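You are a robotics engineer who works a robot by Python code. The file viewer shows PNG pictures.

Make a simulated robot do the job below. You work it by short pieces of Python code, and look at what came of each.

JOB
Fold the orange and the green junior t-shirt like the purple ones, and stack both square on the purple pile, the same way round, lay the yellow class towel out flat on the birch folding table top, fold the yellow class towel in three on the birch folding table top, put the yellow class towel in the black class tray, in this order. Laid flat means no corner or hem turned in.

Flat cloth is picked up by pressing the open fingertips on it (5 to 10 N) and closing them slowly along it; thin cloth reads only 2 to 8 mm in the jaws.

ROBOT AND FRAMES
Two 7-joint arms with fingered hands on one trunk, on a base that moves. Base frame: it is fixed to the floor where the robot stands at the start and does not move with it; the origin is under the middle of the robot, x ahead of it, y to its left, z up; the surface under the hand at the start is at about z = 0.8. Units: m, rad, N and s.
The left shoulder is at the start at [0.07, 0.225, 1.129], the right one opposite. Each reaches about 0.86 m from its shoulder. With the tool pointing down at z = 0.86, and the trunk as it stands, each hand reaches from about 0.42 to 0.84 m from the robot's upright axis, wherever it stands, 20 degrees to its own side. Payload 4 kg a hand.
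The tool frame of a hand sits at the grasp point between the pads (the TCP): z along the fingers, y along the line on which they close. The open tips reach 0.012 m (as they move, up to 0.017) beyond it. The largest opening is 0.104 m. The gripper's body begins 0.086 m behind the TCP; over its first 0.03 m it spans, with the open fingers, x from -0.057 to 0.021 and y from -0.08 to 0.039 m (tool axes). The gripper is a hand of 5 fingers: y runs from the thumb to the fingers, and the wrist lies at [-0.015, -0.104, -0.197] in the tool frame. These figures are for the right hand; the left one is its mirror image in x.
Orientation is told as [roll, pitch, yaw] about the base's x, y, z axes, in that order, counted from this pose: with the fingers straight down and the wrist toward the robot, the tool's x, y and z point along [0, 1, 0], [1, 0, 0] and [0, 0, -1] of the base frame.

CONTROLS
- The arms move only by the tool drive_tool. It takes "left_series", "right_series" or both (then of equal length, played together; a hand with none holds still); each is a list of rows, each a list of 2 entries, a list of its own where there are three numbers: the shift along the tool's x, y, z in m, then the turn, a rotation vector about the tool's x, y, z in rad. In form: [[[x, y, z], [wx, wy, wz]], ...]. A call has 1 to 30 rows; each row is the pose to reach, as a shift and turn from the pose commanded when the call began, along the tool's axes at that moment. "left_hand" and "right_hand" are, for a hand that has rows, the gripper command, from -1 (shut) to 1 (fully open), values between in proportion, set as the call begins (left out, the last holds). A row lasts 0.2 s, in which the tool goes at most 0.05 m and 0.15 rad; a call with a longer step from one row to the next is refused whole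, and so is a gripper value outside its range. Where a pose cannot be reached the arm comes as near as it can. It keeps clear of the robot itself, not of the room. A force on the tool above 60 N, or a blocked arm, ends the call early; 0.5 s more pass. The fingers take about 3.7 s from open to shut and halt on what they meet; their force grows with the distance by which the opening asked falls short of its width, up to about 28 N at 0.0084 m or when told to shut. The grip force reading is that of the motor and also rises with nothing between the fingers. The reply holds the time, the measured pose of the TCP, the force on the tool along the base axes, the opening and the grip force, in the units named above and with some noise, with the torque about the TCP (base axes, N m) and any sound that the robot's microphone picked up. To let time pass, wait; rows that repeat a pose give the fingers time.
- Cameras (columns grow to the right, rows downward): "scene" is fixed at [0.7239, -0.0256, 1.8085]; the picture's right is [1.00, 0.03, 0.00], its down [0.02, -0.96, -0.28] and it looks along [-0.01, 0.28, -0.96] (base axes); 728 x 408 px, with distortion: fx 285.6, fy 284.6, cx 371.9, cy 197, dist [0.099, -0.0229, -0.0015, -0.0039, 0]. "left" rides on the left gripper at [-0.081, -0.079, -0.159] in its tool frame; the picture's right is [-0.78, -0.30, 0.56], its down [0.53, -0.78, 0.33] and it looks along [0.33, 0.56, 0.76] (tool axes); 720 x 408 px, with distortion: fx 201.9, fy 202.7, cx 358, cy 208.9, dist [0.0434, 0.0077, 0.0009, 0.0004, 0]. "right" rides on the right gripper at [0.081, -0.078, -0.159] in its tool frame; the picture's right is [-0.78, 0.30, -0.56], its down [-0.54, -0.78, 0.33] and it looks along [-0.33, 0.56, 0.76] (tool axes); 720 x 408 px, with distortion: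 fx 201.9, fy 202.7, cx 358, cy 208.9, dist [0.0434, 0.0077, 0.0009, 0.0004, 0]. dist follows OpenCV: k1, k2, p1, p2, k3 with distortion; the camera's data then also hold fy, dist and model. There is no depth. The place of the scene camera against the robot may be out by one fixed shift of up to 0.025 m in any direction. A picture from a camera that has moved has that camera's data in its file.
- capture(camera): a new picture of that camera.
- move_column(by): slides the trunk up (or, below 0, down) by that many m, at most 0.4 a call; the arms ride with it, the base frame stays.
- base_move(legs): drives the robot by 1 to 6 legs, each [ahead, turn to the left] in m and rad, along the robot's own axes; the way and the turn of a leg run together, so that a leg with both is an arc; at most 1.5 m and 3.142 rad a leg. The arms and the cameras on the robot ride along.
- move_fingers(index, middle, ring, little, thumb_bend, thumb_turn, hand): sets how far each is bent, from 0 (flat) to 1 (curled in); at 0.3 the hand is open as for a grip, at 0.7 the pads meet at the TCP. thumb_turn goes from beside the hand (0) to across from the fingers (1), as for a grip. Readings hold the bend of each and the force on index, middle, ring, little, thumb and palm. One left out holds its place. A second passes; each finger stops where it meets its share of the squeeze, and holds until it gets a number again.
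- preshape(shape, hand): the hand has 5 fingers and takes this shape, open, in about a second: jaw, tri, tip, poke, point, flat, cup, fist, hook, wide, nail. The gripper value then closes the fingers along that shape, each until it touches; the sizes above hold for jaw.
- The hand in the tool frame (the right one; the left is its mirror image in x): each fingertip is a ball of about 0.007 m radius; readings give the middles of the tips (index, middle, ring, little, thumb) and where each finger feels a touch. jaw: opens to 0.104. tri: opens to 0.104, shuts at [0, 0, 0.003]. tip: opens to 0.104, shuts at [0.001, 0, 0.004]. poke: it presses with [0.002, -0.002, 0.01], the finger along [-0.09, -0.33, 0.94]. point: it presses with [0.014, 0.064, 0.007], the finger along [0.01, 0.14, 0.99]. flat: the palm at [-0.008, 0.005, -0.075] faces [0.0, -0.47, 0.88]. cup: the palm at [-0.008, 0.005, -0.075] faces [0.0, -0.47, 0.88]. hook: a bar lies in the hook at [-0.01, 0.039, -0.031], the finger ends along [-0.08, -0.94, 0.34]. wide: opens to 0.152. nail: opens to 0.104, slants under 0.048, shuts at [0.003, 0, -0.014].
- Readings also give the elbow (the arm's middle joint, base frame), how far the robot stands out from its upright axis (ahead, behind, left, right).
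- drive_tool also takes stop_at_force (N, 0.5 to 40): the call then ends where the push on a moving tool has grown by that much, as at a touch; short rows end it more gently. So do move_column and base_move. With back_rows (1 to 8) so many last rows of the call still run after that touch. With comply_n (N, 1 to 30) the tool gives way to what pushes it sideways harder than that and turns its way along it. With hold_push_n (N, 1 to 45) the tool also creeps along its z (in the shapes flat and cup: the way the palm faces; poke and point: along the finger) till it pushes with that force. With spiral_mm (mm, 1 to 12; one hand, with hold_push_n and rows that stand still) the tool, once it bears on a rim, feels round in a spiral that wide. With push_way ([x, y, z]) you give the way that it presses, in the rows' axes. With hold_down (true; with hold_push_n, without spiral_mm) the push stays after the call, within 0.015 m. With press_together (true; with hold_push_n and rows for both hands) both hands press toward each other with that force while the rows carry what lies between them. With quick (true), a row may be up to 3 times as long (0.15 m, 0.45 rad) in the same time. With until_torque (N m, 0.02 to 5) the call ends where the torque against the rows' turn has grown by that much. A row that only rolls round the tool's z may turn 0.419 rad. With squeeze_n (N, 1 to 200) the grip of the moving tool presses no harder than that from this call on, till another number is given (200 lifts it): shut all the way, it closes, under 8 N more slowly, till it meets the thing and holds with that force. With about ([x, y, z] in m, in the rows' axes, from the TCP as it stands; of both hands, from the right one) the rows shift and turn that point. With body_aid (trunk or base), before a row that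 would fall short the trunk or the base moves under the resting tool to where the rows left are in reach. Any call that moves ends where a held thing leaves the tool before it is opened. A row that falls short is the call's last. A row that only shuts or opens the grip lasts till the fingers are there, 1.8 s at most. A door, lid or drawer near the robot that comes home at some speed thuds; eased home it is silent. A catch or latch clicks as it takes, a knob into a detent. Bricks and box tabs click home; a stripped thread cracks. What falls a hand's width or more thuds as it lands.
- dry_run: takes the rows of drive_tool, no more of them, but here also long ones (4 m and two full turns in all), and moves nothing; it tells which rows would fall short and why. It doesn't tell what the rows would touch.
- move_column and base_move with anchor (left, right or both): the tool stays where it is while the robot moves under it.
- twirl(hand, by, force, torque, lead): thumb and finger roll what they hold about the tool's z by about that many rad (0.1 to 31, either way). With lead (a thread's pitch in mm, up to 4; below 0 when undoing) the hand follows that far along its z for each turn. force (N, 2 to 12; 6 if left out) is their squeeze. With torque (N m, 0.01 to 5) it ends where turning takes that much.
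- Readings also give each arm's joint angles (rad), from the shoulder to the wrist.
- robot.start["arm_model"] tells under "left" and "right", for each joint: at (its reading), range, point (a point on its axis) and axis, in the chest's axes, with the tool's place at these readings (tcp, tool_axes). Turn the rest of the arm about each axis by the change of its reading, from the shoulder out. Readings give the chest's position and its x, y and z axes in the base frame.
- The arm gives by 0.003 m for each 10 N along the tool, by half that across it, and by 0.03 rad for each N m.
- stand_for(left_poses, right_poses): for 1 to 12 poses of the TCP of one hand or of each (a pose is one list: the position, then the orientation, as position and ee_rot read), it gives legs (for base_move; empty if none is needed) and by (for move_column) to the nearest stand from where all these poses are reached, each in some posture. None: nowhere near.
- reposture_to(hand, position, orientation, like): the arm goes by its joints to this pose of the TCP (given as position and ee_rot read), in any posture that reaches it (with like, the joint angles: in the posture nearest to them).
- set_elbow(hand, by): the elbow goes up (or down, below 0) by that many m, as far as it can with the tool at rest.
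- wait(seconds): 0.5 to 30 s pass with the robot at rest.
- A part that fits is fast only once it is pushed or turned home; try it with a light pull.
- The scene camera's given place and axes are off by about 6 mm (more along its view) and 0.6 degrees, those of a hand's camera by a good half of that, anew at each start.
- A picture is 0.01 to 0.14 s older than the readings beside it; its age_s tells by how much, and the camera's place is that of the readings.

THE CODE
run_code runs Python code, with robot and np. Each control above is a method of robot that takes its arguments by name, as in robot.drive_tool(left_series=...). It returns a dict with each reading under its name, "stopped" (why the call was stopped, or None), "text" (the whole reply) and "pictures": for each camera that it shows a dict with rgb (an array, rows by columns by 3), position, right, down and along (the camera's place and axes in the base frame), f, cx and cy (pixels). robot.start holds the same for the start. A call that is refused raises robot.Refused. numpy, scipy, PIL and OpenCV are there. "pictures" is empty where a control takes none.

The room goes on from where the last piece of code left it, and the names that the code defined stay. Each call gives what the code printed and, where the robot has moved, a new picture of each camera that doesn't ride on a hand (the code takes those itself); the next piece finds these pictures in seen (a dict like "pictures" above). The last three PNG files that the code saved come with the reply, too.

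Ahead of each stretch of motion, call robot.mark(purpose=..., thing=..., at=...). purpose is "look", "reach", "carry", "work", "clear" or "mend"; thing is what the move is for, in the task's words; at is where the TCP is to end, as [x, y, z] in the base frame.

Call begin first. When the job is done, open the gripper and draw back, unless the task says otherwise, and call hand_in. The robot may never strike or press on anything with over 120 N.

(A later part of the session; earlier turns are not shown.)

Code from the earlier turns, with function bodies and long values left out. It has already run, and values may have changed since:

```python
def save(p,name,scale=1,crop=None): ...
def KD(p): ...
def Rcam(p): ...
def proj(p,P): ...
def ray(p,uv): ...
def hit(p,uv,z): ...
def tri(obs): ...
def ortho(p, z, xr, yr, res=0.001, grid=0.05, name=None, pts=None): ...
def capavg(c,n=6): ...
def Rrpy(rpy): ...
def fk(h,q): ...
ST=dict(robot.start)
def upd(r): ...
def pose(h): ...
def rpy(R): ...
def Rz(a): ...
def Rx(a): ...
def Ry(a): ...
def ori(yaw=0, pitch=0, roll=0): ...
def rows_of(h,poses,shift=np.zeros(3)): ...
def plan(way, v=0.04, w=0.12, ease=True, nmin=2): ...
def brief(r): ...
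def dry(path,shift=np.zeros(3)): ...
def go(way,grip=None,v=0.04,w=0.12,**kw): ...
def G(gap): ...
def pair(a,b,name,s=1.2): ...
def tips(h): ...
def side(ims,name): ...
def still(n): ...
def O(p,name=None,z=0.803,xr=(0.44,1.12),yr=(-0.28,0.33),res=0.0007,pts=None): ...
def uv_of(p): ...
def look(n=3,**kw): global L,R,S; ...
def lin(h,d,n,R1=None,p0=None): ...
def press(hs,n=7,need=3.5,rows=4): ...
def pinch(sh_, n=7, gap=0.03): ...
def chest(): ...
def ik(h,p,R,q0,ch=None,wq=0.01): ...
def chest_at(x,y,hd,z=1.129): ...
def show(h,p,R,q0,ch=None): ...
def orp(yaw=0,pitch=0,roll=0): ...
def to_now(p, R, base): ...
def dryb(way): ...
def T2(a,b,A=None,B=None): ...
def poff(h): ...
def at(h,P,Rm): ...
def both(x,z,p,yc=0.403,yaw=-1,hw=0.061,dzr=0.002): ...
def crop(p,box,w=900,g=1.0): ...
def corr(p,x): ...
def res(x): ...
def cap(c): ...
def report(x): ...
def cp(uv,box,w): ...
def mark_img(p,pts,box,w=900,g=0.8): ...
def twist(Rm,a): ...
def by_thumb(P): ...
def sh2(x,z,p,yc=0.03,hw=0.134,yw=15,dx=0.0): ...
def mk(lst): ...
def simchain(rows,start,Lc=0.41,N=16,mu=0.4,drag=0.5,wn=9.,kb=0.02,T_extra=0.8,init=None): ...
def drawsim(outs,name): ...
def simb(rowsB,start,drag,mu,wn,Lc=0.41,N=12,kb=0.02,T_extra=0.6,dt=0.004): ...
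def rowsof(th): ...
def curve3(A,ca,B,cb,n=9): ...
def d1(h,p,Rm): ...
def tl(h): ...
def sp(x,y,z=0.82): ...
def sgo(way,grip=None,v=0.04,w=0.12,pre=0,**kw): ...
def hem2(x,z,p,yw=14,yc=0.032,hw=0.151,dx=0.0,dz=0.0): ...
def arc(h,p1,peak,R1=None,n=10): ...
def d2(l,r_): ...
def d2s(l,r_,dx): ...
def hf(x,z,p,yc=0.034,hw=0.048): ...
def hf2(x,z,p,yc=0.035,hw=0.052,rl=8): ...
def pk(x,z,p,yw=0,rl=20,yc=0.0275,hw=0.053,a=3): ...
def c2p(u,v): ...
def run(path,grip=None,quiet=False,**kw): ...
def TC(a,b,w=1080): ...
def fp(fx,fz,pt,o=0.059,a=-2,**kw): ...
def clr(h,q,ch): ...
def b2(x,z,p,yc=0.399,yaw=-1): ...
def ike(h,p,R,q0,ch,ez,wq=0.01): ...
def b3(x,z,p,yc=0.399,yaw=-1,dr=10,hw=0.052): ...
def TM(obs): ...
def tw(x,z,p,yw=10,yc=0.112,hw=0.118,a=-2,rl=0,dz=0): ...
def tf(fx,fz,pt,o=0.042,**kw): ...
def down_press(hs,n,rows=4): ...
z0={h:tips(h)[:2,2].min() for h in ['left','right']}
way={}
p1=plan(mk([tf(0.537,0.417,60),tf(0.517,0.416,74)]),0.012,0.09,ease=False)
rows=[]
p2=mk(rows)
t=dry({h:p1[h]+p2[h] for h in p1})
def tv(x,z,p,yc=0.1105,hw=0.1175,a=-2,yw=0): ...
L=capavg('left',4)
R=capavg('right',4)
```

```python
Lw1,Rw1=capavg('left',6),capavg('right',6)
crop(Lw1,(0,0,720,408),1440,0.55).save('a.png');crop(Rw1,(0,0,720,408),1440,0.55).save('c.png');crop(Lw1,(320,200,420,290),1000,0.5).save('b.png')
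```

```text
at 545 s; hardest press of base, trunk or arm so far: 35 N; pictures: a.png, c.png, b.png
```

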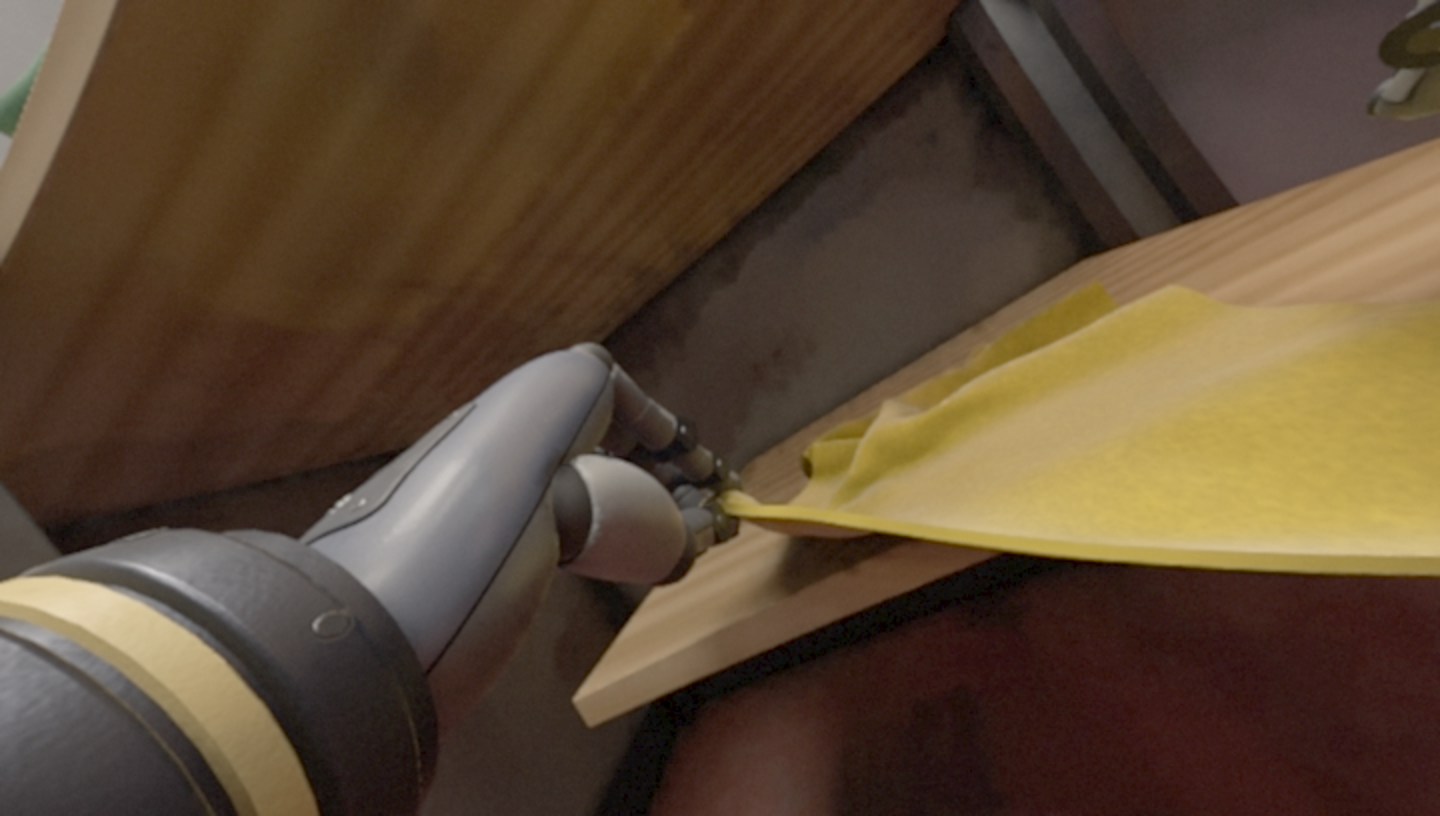

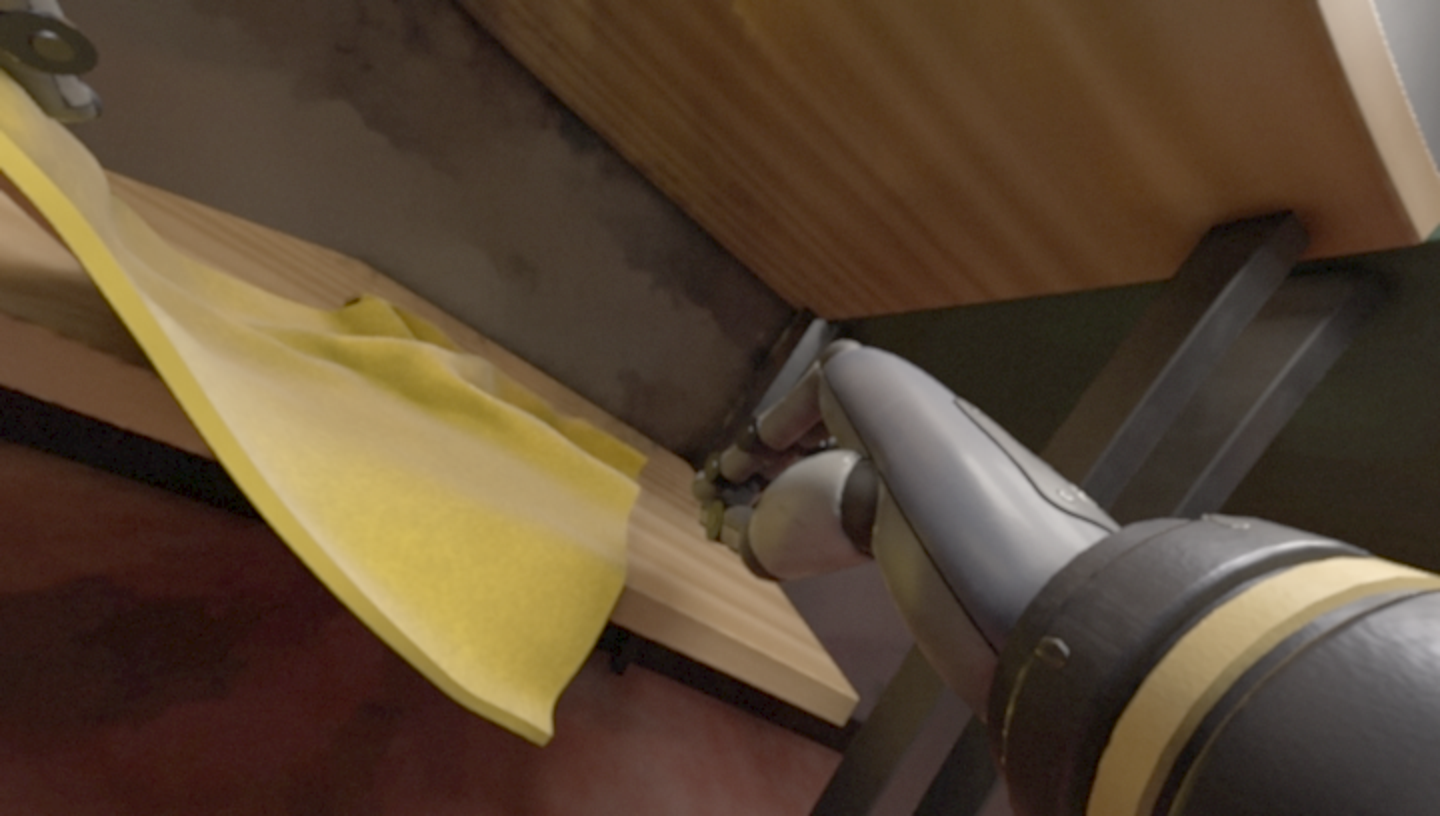

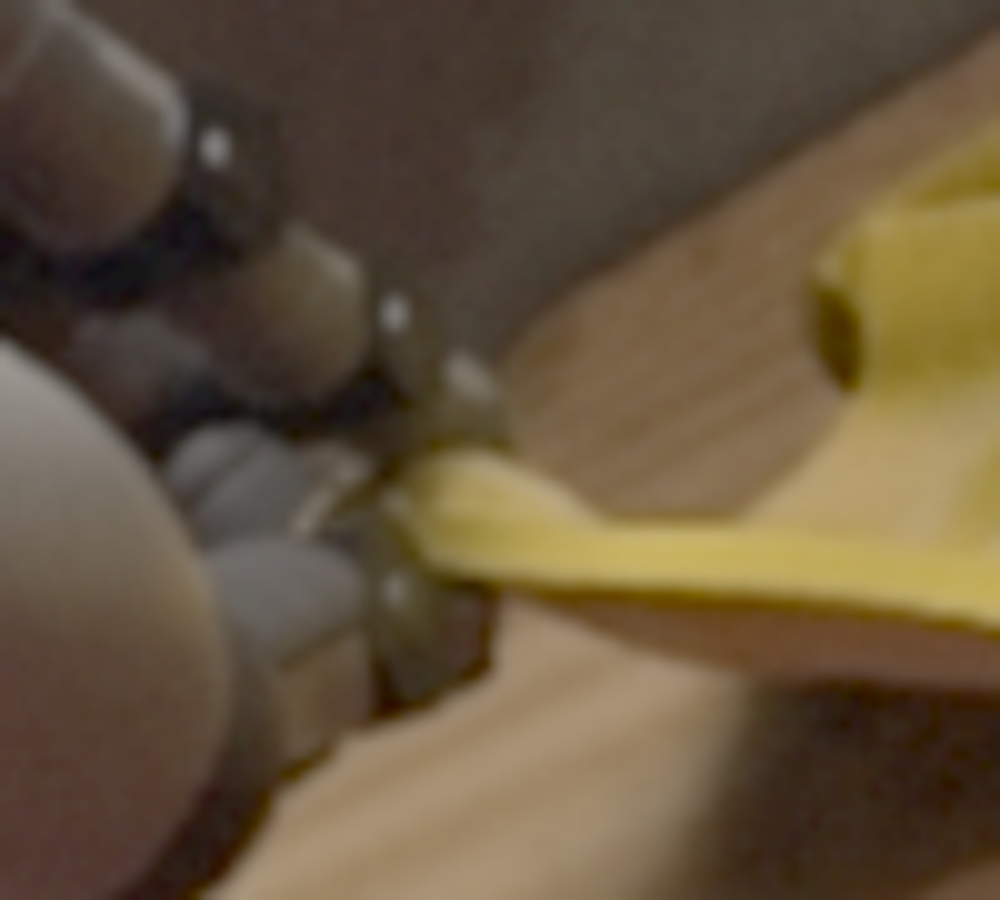

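```python
d=ray(Rw1,np.array([549,738])/2)[0];c0=Rw1['position'];Pl=tips('left')[[0,4]].mean(0)
for s in np.arange(0.12,0.26,0.015):
    X=c0+s*d;print(round(s,3),np.round(X,3),round(np.linalg.norm(X-Pl),3))
print(np.round(hit(Rw1,np.array([[628,570],[858,697],[640,490]])/2,0.402),3))
print(np.round(hit(Lw1,np.array([[572,700]])/2,0.400),3))
# front edge of the towel seen by both: epipolar check
edgeL=np.array([[740,510],[900,527],[1050,548],[1200,560],[1440,566]])/2
edgeR=np.array([[0,150],[70,225],[140,320],[200,410],[270,510],[350,600],[450,690],[545,738]])/2
from scipy.interpolate import interp1d
tt=np.linspace(0,7,300);ER=interp1d(np.arange(8),edgeR,axis=0,kind='quadratic')(tt)
for u in edgeL:
    best=min((np.abs(tri([(Lw1,u),(Rw1,v)])[1]).sum(),i) for i,v in enumerate(ER))
    print(np.round(tri([(Lw1,u),(Rw1,ER[best[1]])])[0],3),round(best[0],1),np.round(ER[best[1]]*2))
```

```text
0.12 [0.405 0.041 0.421] 0.213
0.135 [0.415 0.036 0.411] 0.216
0.15 [0.425 0.031 0.402] 0.219
0.165 [0.436 0.026 0.392] 0.223
0.18 [0.446 0.02  0.382] 0.228
0.195 [0.456 0.015 0.373] 0.234
0.21 [0.467 0.01  0.363] 0.241
0.225 [0.477 0.005 0.354] 0.248
0.24 [ 0.488 -0.     0.344] 0.256
0.255 [ 0.498 -0.006  0.335] 0.265
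[[ 0.535 -0.007  0.402]
 [ 0.516 -0.187  0.402]
 [ 0.704 -0.04   0.402]]
[[0.544 0.413 0.4  ]]
[0.515 0.226 0.453] 18.9 [  0. 150.]
[0.476 0.164 0.433] 0.3 [154. 340.]
[0.469 0.131 0.412] 0.3 [246. 478.]
[0.464 0.106 0.399] 0.0 [315. 563.]
[0.458 0.077 0.388] 0.1 [392. 641.]
at 545 s; hardest press of base, trunk or arm so far: 35 N; pictures: none, as the robot has not moved
```

```python
robot.mark(purpose='mend',thing='yellow class towel',at=[0.43,0.027,0.385])
sgo({'right':[((0.445,-0.003,0.455),ori(-2,62,0)),((0.418,0.012,0.41),ori(-2,76,0)),((0.43,0.027,0.385),ori(-2,85,0))]},grip={'right':G(0.075)},v=0.015,w=0.06)
Rw2=capavg('right',6);crop(Rw2,(0,0,720,408),1440,0.55).save('c.png');print(np.round(tips('right'),3))
```

```text
t=548.1 stop=None
 l p=[0.5037, 0.2279, 0.4698] rpy=[-0.6, -55.2, -1.4] F=[-0.5, 1.3, 0.5] gap=0.0000 gf=27.6 ff=[0.0, 0.0, 0.0, 0.0, 0.0, 0.0] el=[0.003, 0.274, 0.364]
 r p=[0.4298, 0.0275, 0.3856] rpy=[1.9, -85.0, -4.2] F=[-0.4, 3.7, 2.7] gap=0.0723 gf=0.1 ff=[0.0, 0.1, 0.0, 0.0, 0.0, 0.0] el=[0.136, -0.257, 0.407]
[[ 0.437  0.033  0.431]
 [ 0.436  0.016  0.429]
 [ 0.433 -0.001  0.43 ]
 [ 0.418 -0.014  0.434]
 [ 0.429  0.028  0.34 ]]
at 548 s; hardest press of base, trunk or arm so far: 35 N; pictures: scene, c.png
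```

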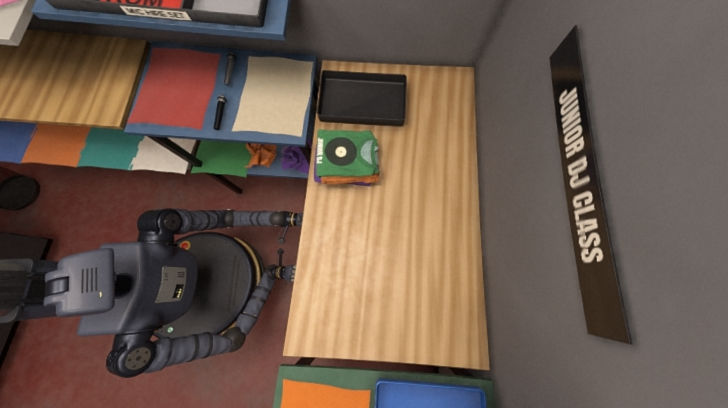

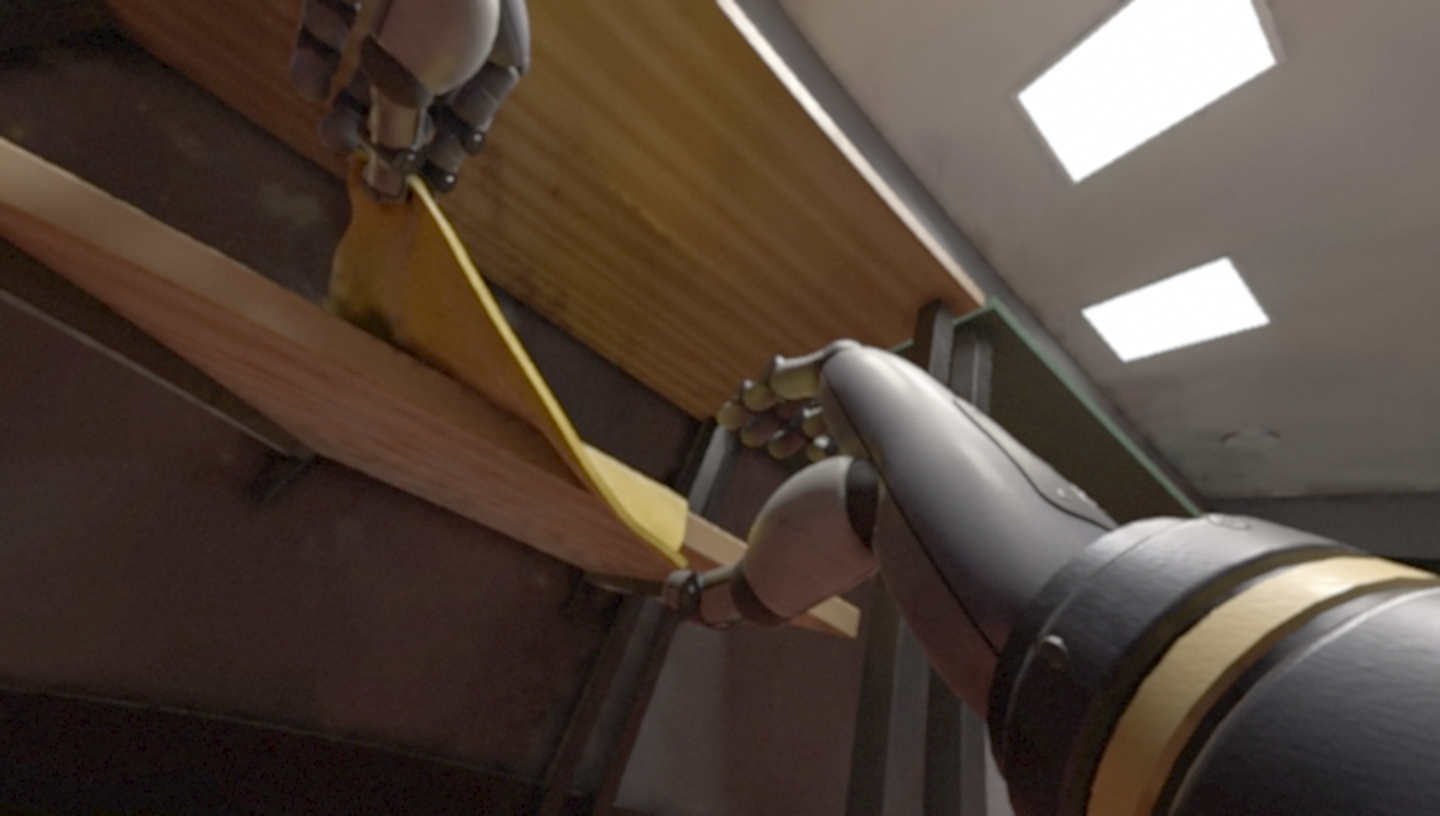

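```python
TM([(Rw1,(549,738)),(Rw2,(687,564))]);TM([(Rw1,(455,690)),(Rw2,(635,527))]);TM([(Rw1,(628,570)),(Rw2,(688,500))])
crop(Rw2,(140,50,260,140),1200,0.5).save('b.png')
```

```text
[0.4712 0.007  0.3591] [[0.6, 0.6], [-0.5, -0.2]]
[0.4735 0.0454 0.3639] [[3.4, 2.9], [-2.6, -1.7]]
[ 0.5226 -0.0028  0.4071] [[0.8, 0.7], [-0.7, -0.3]]
at 548 s; hardest press of base, trunk or arm so far: 35 N; pictures: b.png
```

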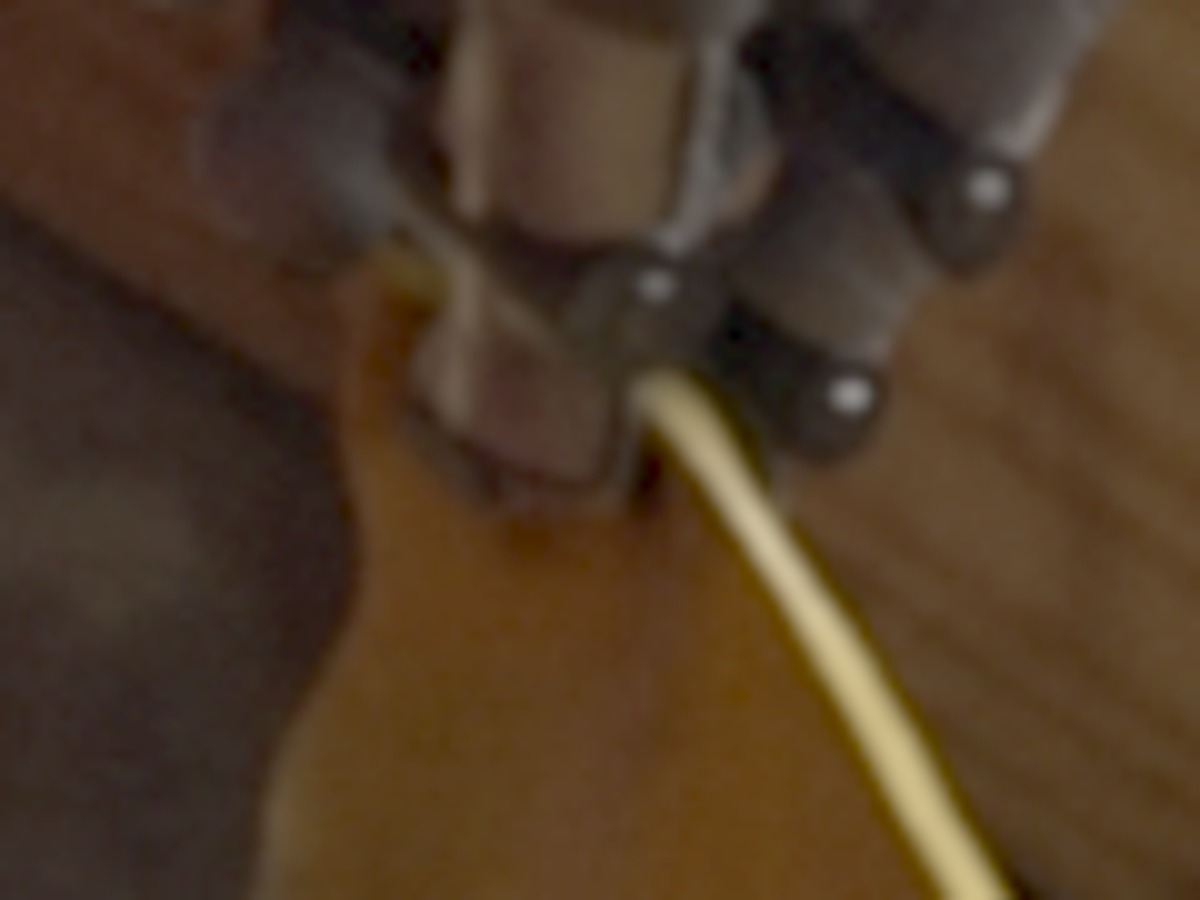

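```python
robot.mark(purpose='reach',thing='yellow class towel',at=[0.483,0.027,0.39])
R_=ori(-2,85,0)
sgo({'right':[((0.455,0.027,0.380),R_),((0.487,0.027,0.380),R_)]},v=0.02,w=0.06,quiet=True)
rows=[(np.array([0.487-0.004*min(1,(i+1)/12),0.027,0.380+0.014*min(1,(i+1)/12)]),R_) for i in range(15)]
run({'right':rows},grip={'right':-1})
print(tl('left'),tl('right'))
R=capavg('right',6);crop(R,(200,120,480,330),1120,0.55).save('c.png')
```

```text
t=552.8 stop=None
 l p=[0.5037, 0.2279, 0.4698] rpy=[-0.6, -55.2, -1.4] F=[-0.5, 1.4, 0.5] gap=0.0000 gf=27.9 ff=[0.1, 0.1, 0.0, 0.0, 0.0, 0.0] el=[0.003, 0.275, 0.363]
 r p=[0.4831, 0.0271, 0.3941] rpy=[-3.8, -85.0, 1.9] F=[2.1, 3.4, 1.2] gap=0.0000 gf=28.0 ff=[0.0, 0.0, 0.1, 0.0, 0.0, 0.1] el=[0.157, -0.243, 0.425]
[[-0.0065, 0.0031, 0.004], [0.013, 0.0011, 0.0028], [0.0013, -0.0113, 0.0022]] [[0.0062, 0.0033, 0.0037], [-0.0144, 0.004, 0.0047], [0.0011, -0.0133, 0.0037]]
at 553 s; hardest press of base, trunk or arm so far: 35 N; pictures: scene, c.png
```

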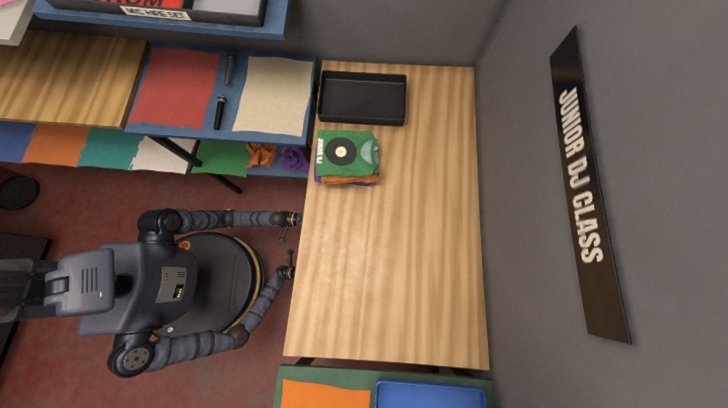

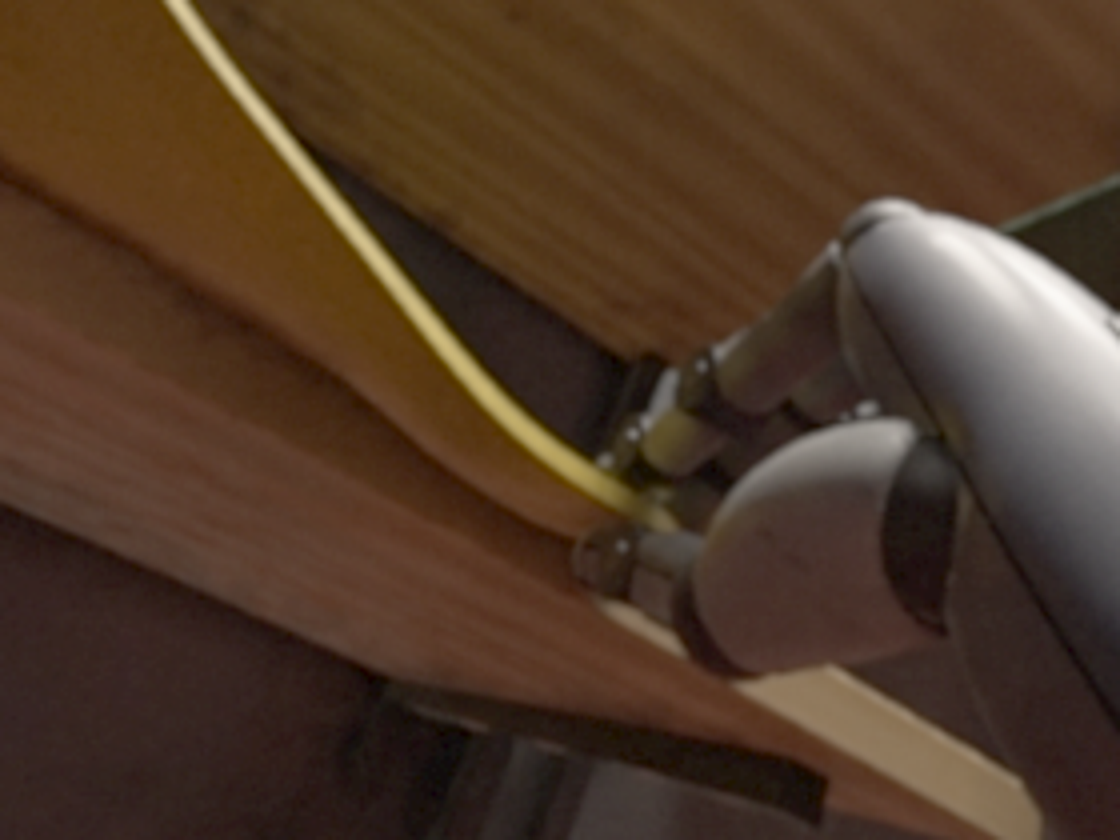

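```python
robot.mark(purpose='carry',thing='yellow class towel',at=[0.41,0.09,0.58])
def tv(x,z,p,yc=0.1105,hw=0.113,a=-2,yw=0,dz=-0.008): 
    l,r=tw(x,z,p,yw,yc,hw,a,0,dz);return l,r
w0=(pose('left'),((0.487,0.006,0.462),ori(-2,60,0)))
sgo(mk([w0,tv(0.455,0.52,48,0.108),tv(0.41,0.58,40,0.085)]),v=0.018,w=0.07)
print(tl('left'),tl('right'),ST['stands out'])
Lw,Rw=capavg('left',3),capavg('right',3);crop(Lw,(0,0,720,408),1440,0.6).save('b.png');crop(Rw,(0,0,720,408),1440,0.6).save('c.png')
```

```text
t=556.8 stop=None
 l p=[0.4142, 0.1979, 0.5799] rpy=[0.2, -39.8, -2.6] F=[0.0, -0.4, 1.5] gap=0.0000 gf=27.8 ff=[0.0, 0.1, 0.0, 0.0, 0.0, 0.1] el=[0.068, 0.295, 0.398]
 r p=[0.4059, -0.0285, 0.5716] rpy=[-0.1, -39.9, -2.0] F=[0.3, 0.8, 0.6] gap=0.0000 gf=28.2 ff=[0.0, 0.1, 0.0, 0.0, 0.0, 0.0] el=[0.201, -0.288, 0.474]
[[-0.0065, 0.0031, 0.004], [0.013, 0.0011, 0.0028], [0.0013, -0.0113, 0.0022]] [[0.0069, 0.0014, 0.0037], [-0.0125, 0.001, 0.0027], [0.0011, -0.0133, 0.0037]] [0.59, 0.27, 0.38, 0.34]
at 557 s; hardest press of base, trunk or arm so far: 35 N; pictures: scene, b.png, c.png
```

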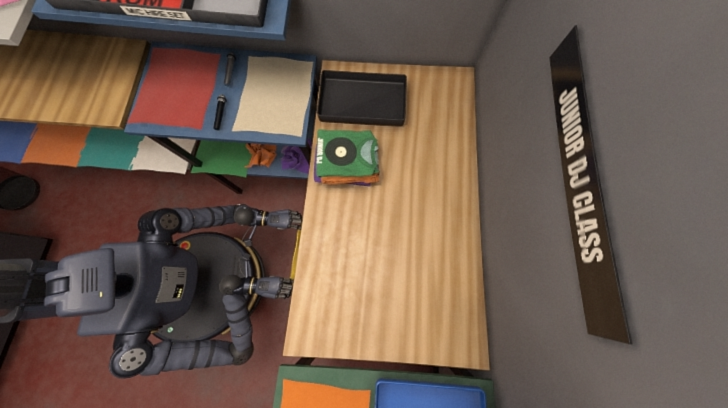

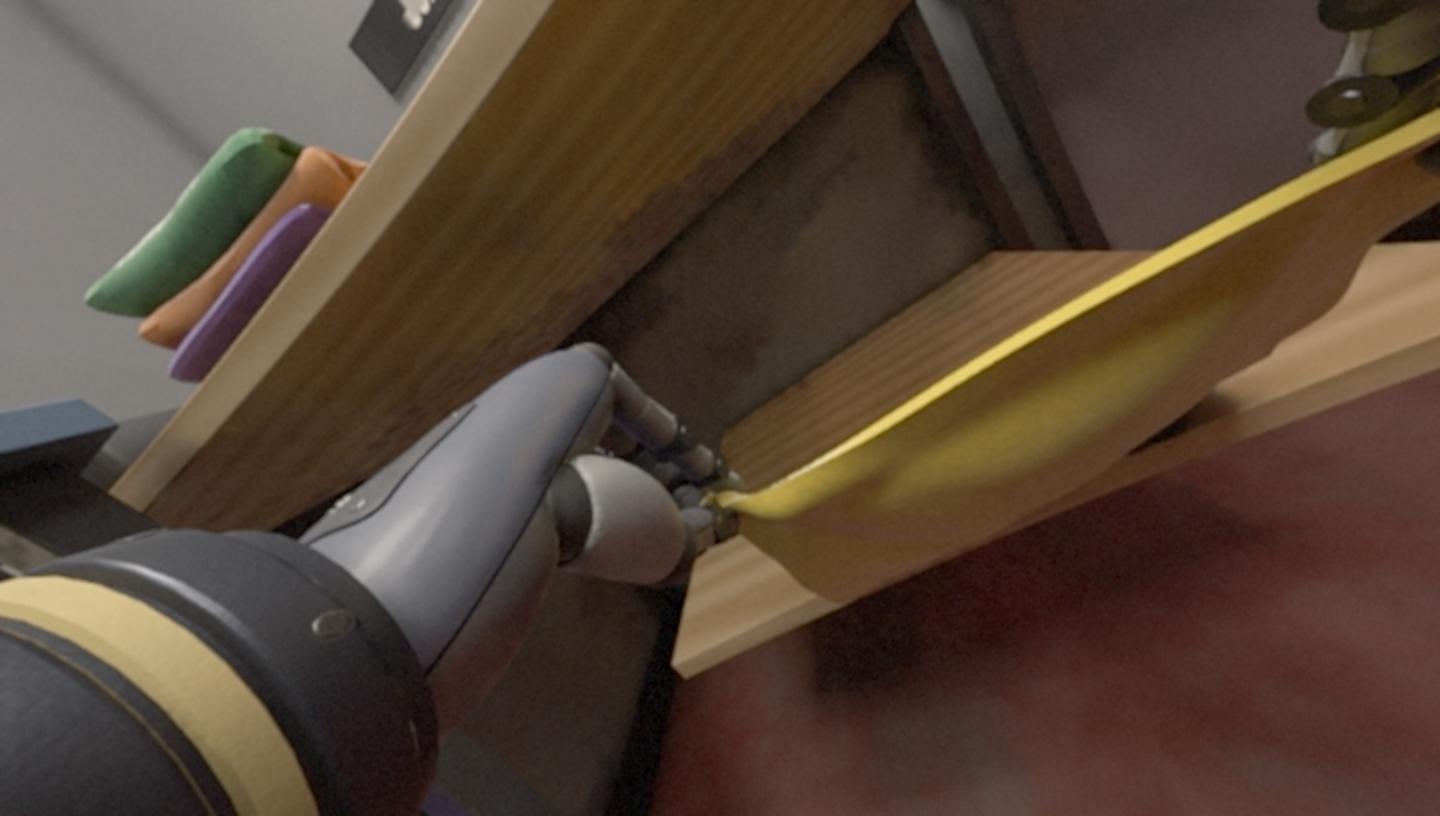

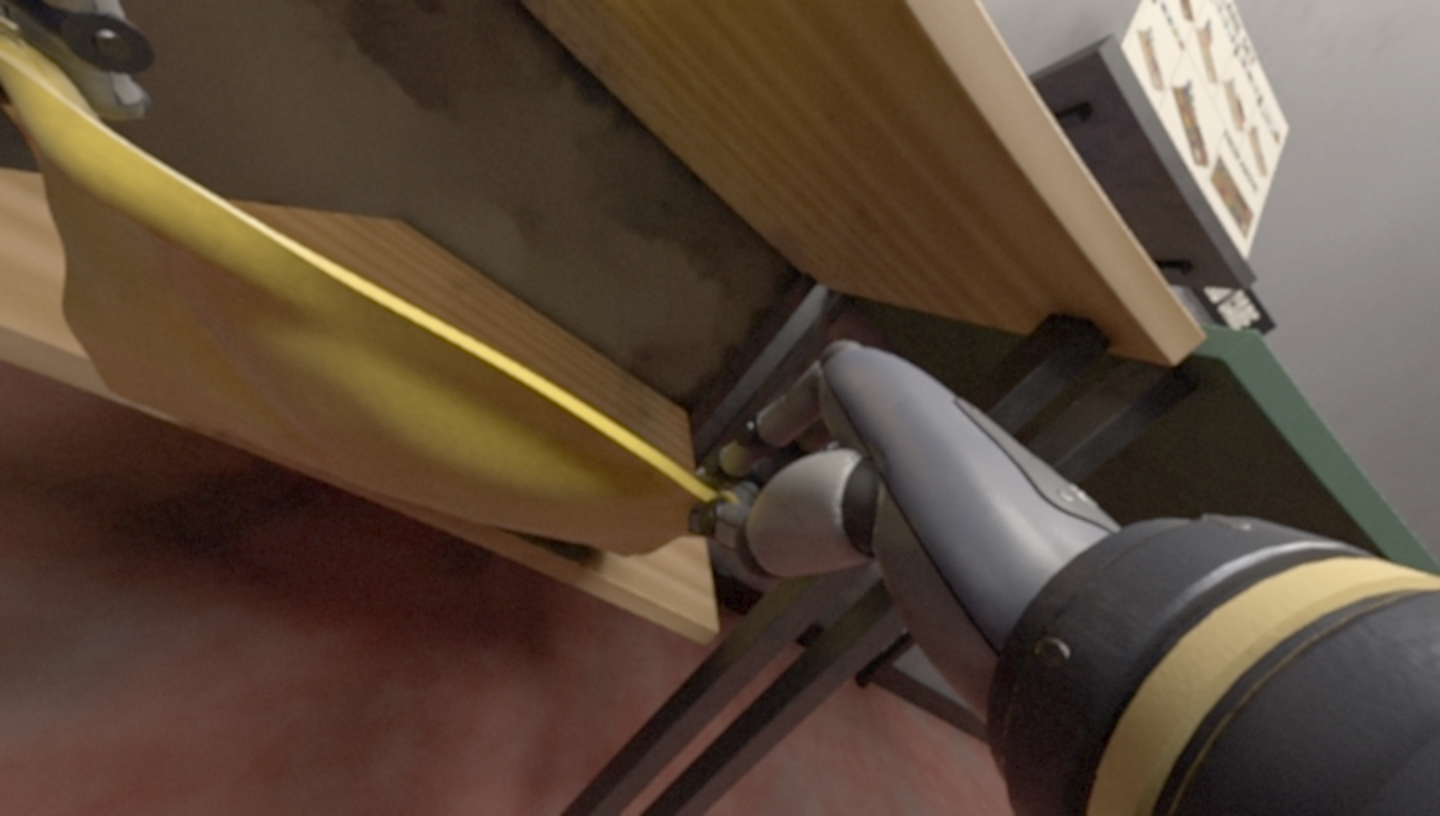

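```python
robot.mark(purpose='carry',thing='yellow class towel',at=[0.41,0.085,0.98])
r=upd(robot.move_column(by=0.40));brief(r);print(ST['chest position'],tl('left'),tl('right'))
look(xr=(0.2,1.1),yr=(-0.3,0.6),res=0.0012)
```

```text
t=562.5 stop=None
 l p=[0.4145, 0.1982, 0.9788] rpy=[0.2, -39.7, -2.6] F=[-0.1, 0.2, 0.2] gap=0.0000 gf=28.4 ff=[0.1, 0.1, 0.0, 0.1, 0.0, 0.1] el=[0.066, 0.296, 0.798]
 r p=[0.4067, -0.0279, 0.9704] rpy=[-0.1, -39.9, -2.1] F=[-0.8, 2.3, 1.0] gap=0.0000 gf=28.1 ff=[0.1, 0.1, 0.1, 0.0, 0.0, 0.0] el=[0.201, -0.288, 0.874]
[-0.1472, -0.0395, 1.0687] [[-0.0065, 0.0031, 0.004], [0.013, 0.0011, 0.0028], [0.0013, -0.0113, 0.0022]] [[0.0069, 0.0014, 0.0037], [-0.0125, 0.001, 0.0027], [0.0011, -0.0133, 0.0037]]
at 564 s; hardest press of base, trunk or arm so far: 35 N; pictures: scene, a.png, b.png, c.png
```

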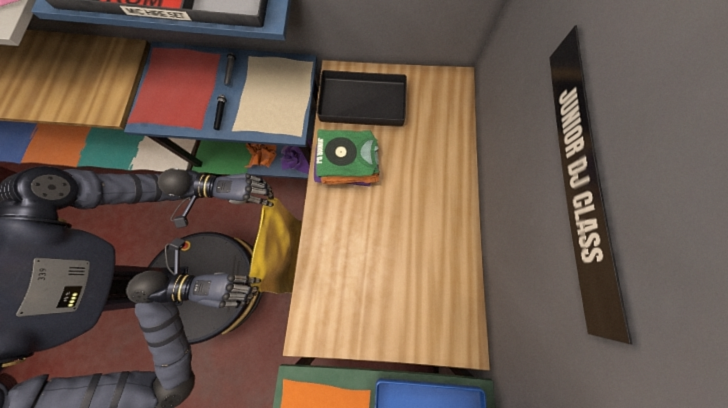

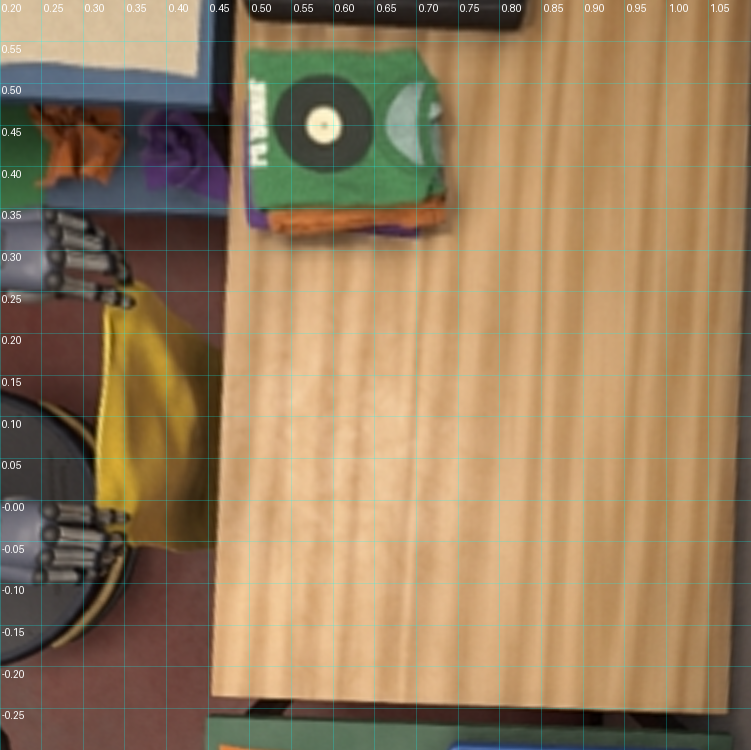

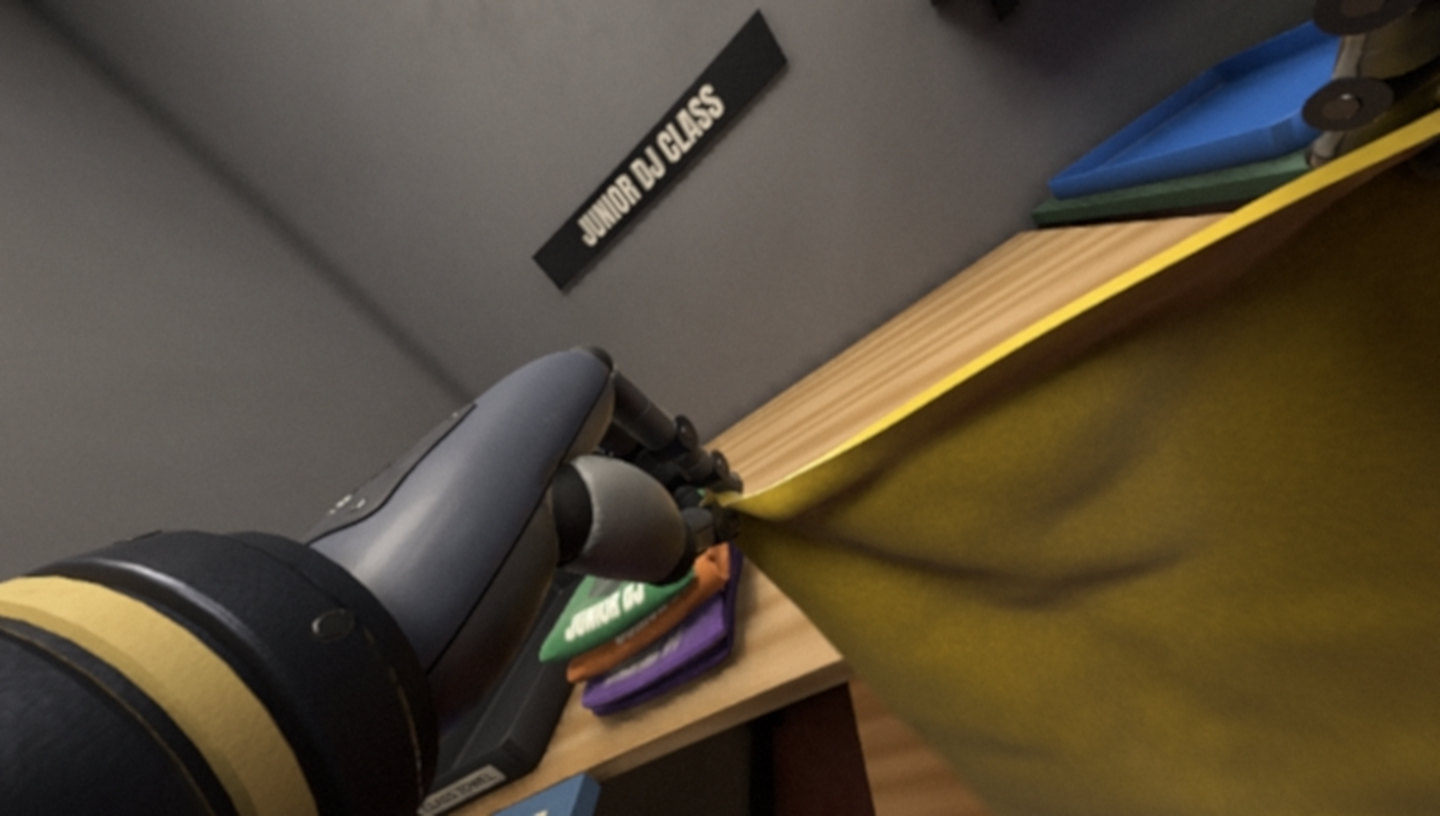

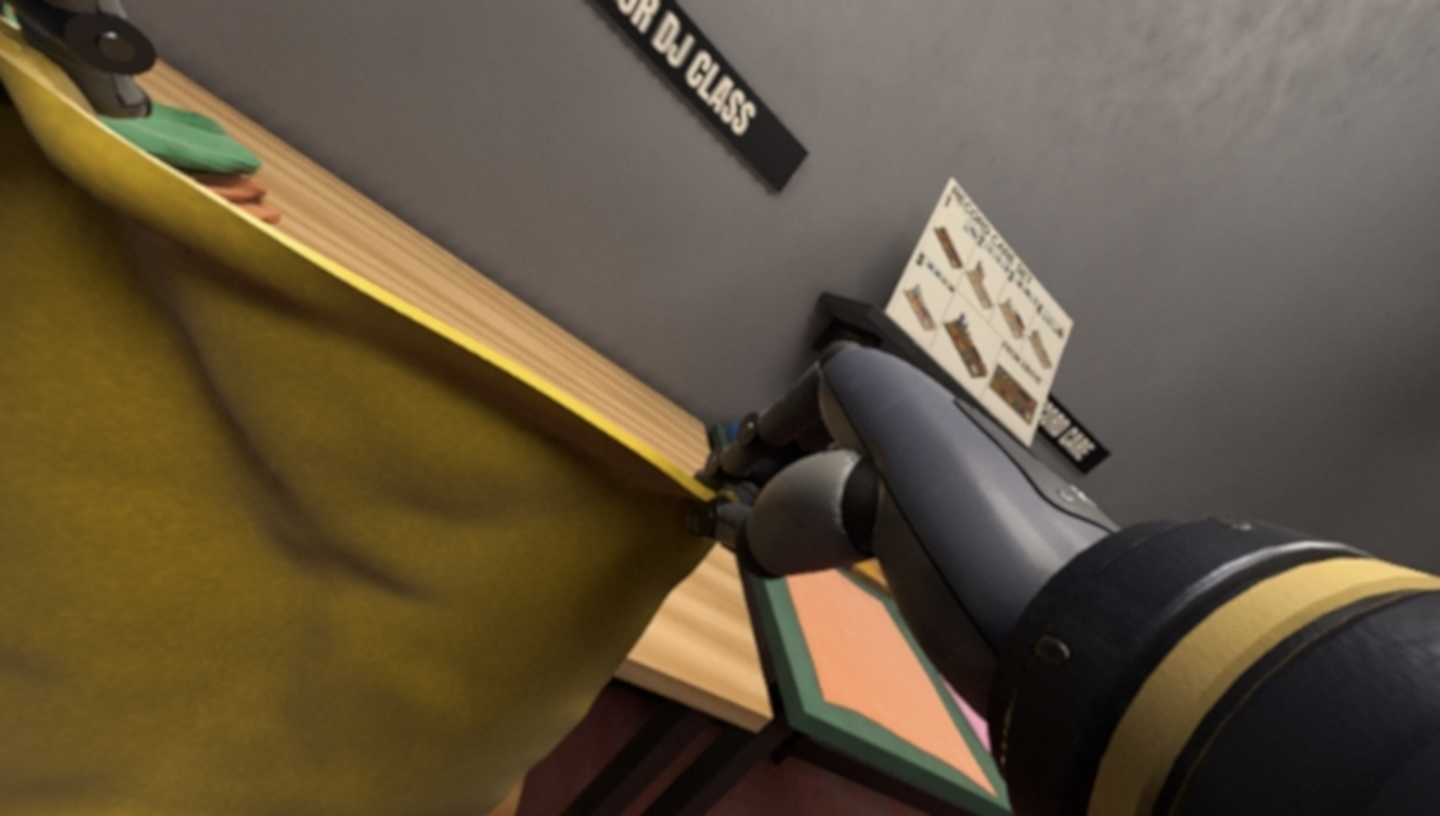

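```python
robot.mark(purpose='carry',thing='yellow class towel',at=[0.66,0.01,0.855])
r=upd(robot.move_column(by=0.08));assert not r['stopped']
def tv(x,z,p,yc=0.01,hw=0.114,a=-2,yw=4,dz=0): return tw(x,z,p,yw,yc,hw,a,0,dz)
sgo(mk([tv(0.425,1.02,33,0.03,dz=-0.008),tv(0.455,0.955,22,0.008,dz=-0.006),tv(0.50,0.905,12,0.005,dz=-0.003),tv(0.575,0.868,4,0.005),tv(0.65,0.853,0,0.005)]),v=0.025,w=0.08)
print(tl('left'),tl('right'),ST['left_joint angles'],ST['right_joint angles'])
look(xr=(0.3,1.1),yr=(-0.3,0.35),res=0.0008)
```

```text
NOT RUN left hand would fall short: row 17 (row 17: the arm is stretched; short by 0.008 m and 0.0 rad; no clear posture reaches the last pose from here; it does with the base 0.1 m ahead and 0.0 to the left; it does with the tool turned by [-0.052, -0.524, 0.0] rad about the base axes; with body_aid the robot looks for a place from which the rows are in reach)
left fingertips at the last pose, as now bent (base frame): [[0.656, 0.113, 0.85], [0.656, 0.133, 0.851], [0.655, 0.147, 0.854], [0.66, 0.162, 0.866], [0.643, 0.122, 0.851]]
right fingertips at the last pose, as now bent (base frame): [[0.647, -0.101, 0.85], [0.647, -0.121, 0.85], [0.647, -0.137, 0.854], [0.649, -0.151, 0.866], [0.633, -0.108, 0.85]]
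Traceback (most recent call last):
  File "code207", line 4, in <module>
    sgo(mk([tv(0.425,1.02,33,0.03,dz=-0.008),tv(0.455,0.955,22,0.008,dz=-0.006),tv(0.50,0.905,12,0.005,dz=-0.003),tv(0.575,0.868,4,0.005),tv(0.65,0.853,0,0.005)]),v=0.025,w=0.08)
    ~~~^^^^^^^^^^^^^^^^^^^^^^^^^^^^^^^^^^^^^^^^^^^^^^^^^^^^^^^^^^^^^^^^^^^^^^^^^^^^^^^^^^^^^^^^^^^^^^^^^^^^^^^^^^^^^^^^^^^^^^^^^^^^^^^^^^^^^^^^^^^^^^^^^^^^^^^^^^^^^^^^^^^^^^^^^^^
  File "code103", line 5, in sgo
    if not t.startswith('every'): print('NOT RUN',t);raise SystemError('dry')
                                                     ^^^^^^^^^^^^^^^^^^^^^^^^
SystemError: dry
at 566 s; hardest press of base, trunk or arm so far: 35 N; pictures: scene
```

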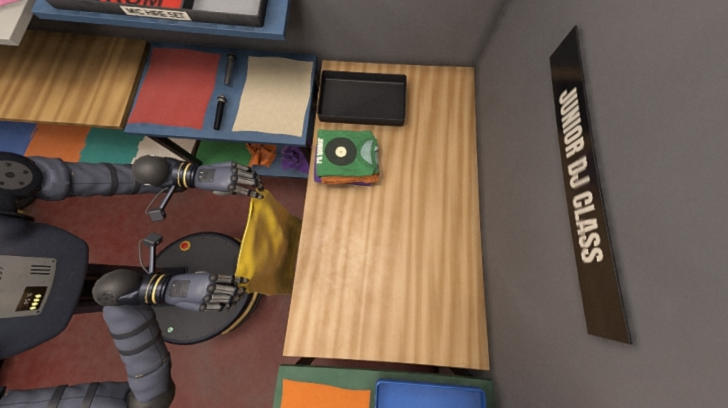

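```python
sgo(mk([tv(0.425,1.02,33,0.03,dz=-0.008),tv(0.455,0.955,24,0.008,dz=-0.006),tv(0.50,0.905,15,0.0,dz=-0.003),tv(0.555,0.872,9,0.0),tv(0.60,0.856,5,0.0)]),v=0.025,w=0.08)
print(tl('left'),tl('right'),ST['left_joint angles'],ST['right_joint angles'])
look(xr=(0.3,1.1),yr=(-0.3,0.35),res=0.0008)
```

```text
t=569.9 stop=None
 l p=[0.6037, 0.1143, 0.8567] rpy=[-0.2, -5.1, -6.0] F=[0.1, 1.7, -1.1] gap=0.0000 gf=28.8 ff=[0.0, 0.0, 0.0, 0.0, 0.0, 0.1] el=[0.193, 0.235, 0.986]
 r p=[0.5958, -0.1133, 0.8571] rpy=[0.0, -4.9, 2.0] F=[0.5, 0.8, 0.1] gap=0.0000 gf=28.0 ff=[0.1, 0.0, 0.0, 0.1, 0.1, 0.0] el=[0.219, -0.298, 0.985]
[[-0.0065, 0.0031, 0.004], [0.0139, 0.0002, 0.0031], [0.0013, -0.0113, 0.0022]] [[0.0069, 0.0014, 0.0037], [-0.0124, -0.0002, 0.0038], [0.0011, -0.0133, 0.0037]] [1.0, 0.124, -0.581, 0.962, 0.386, -1.098, 0.26] [0.998, 0.204, -0.766, 1.11, 0.344, -1.199, 0.611]
at 571 s; hardest press of base, trunk or arm so far: 35 N; pictures: scene, a.png, b.png, c.png
```

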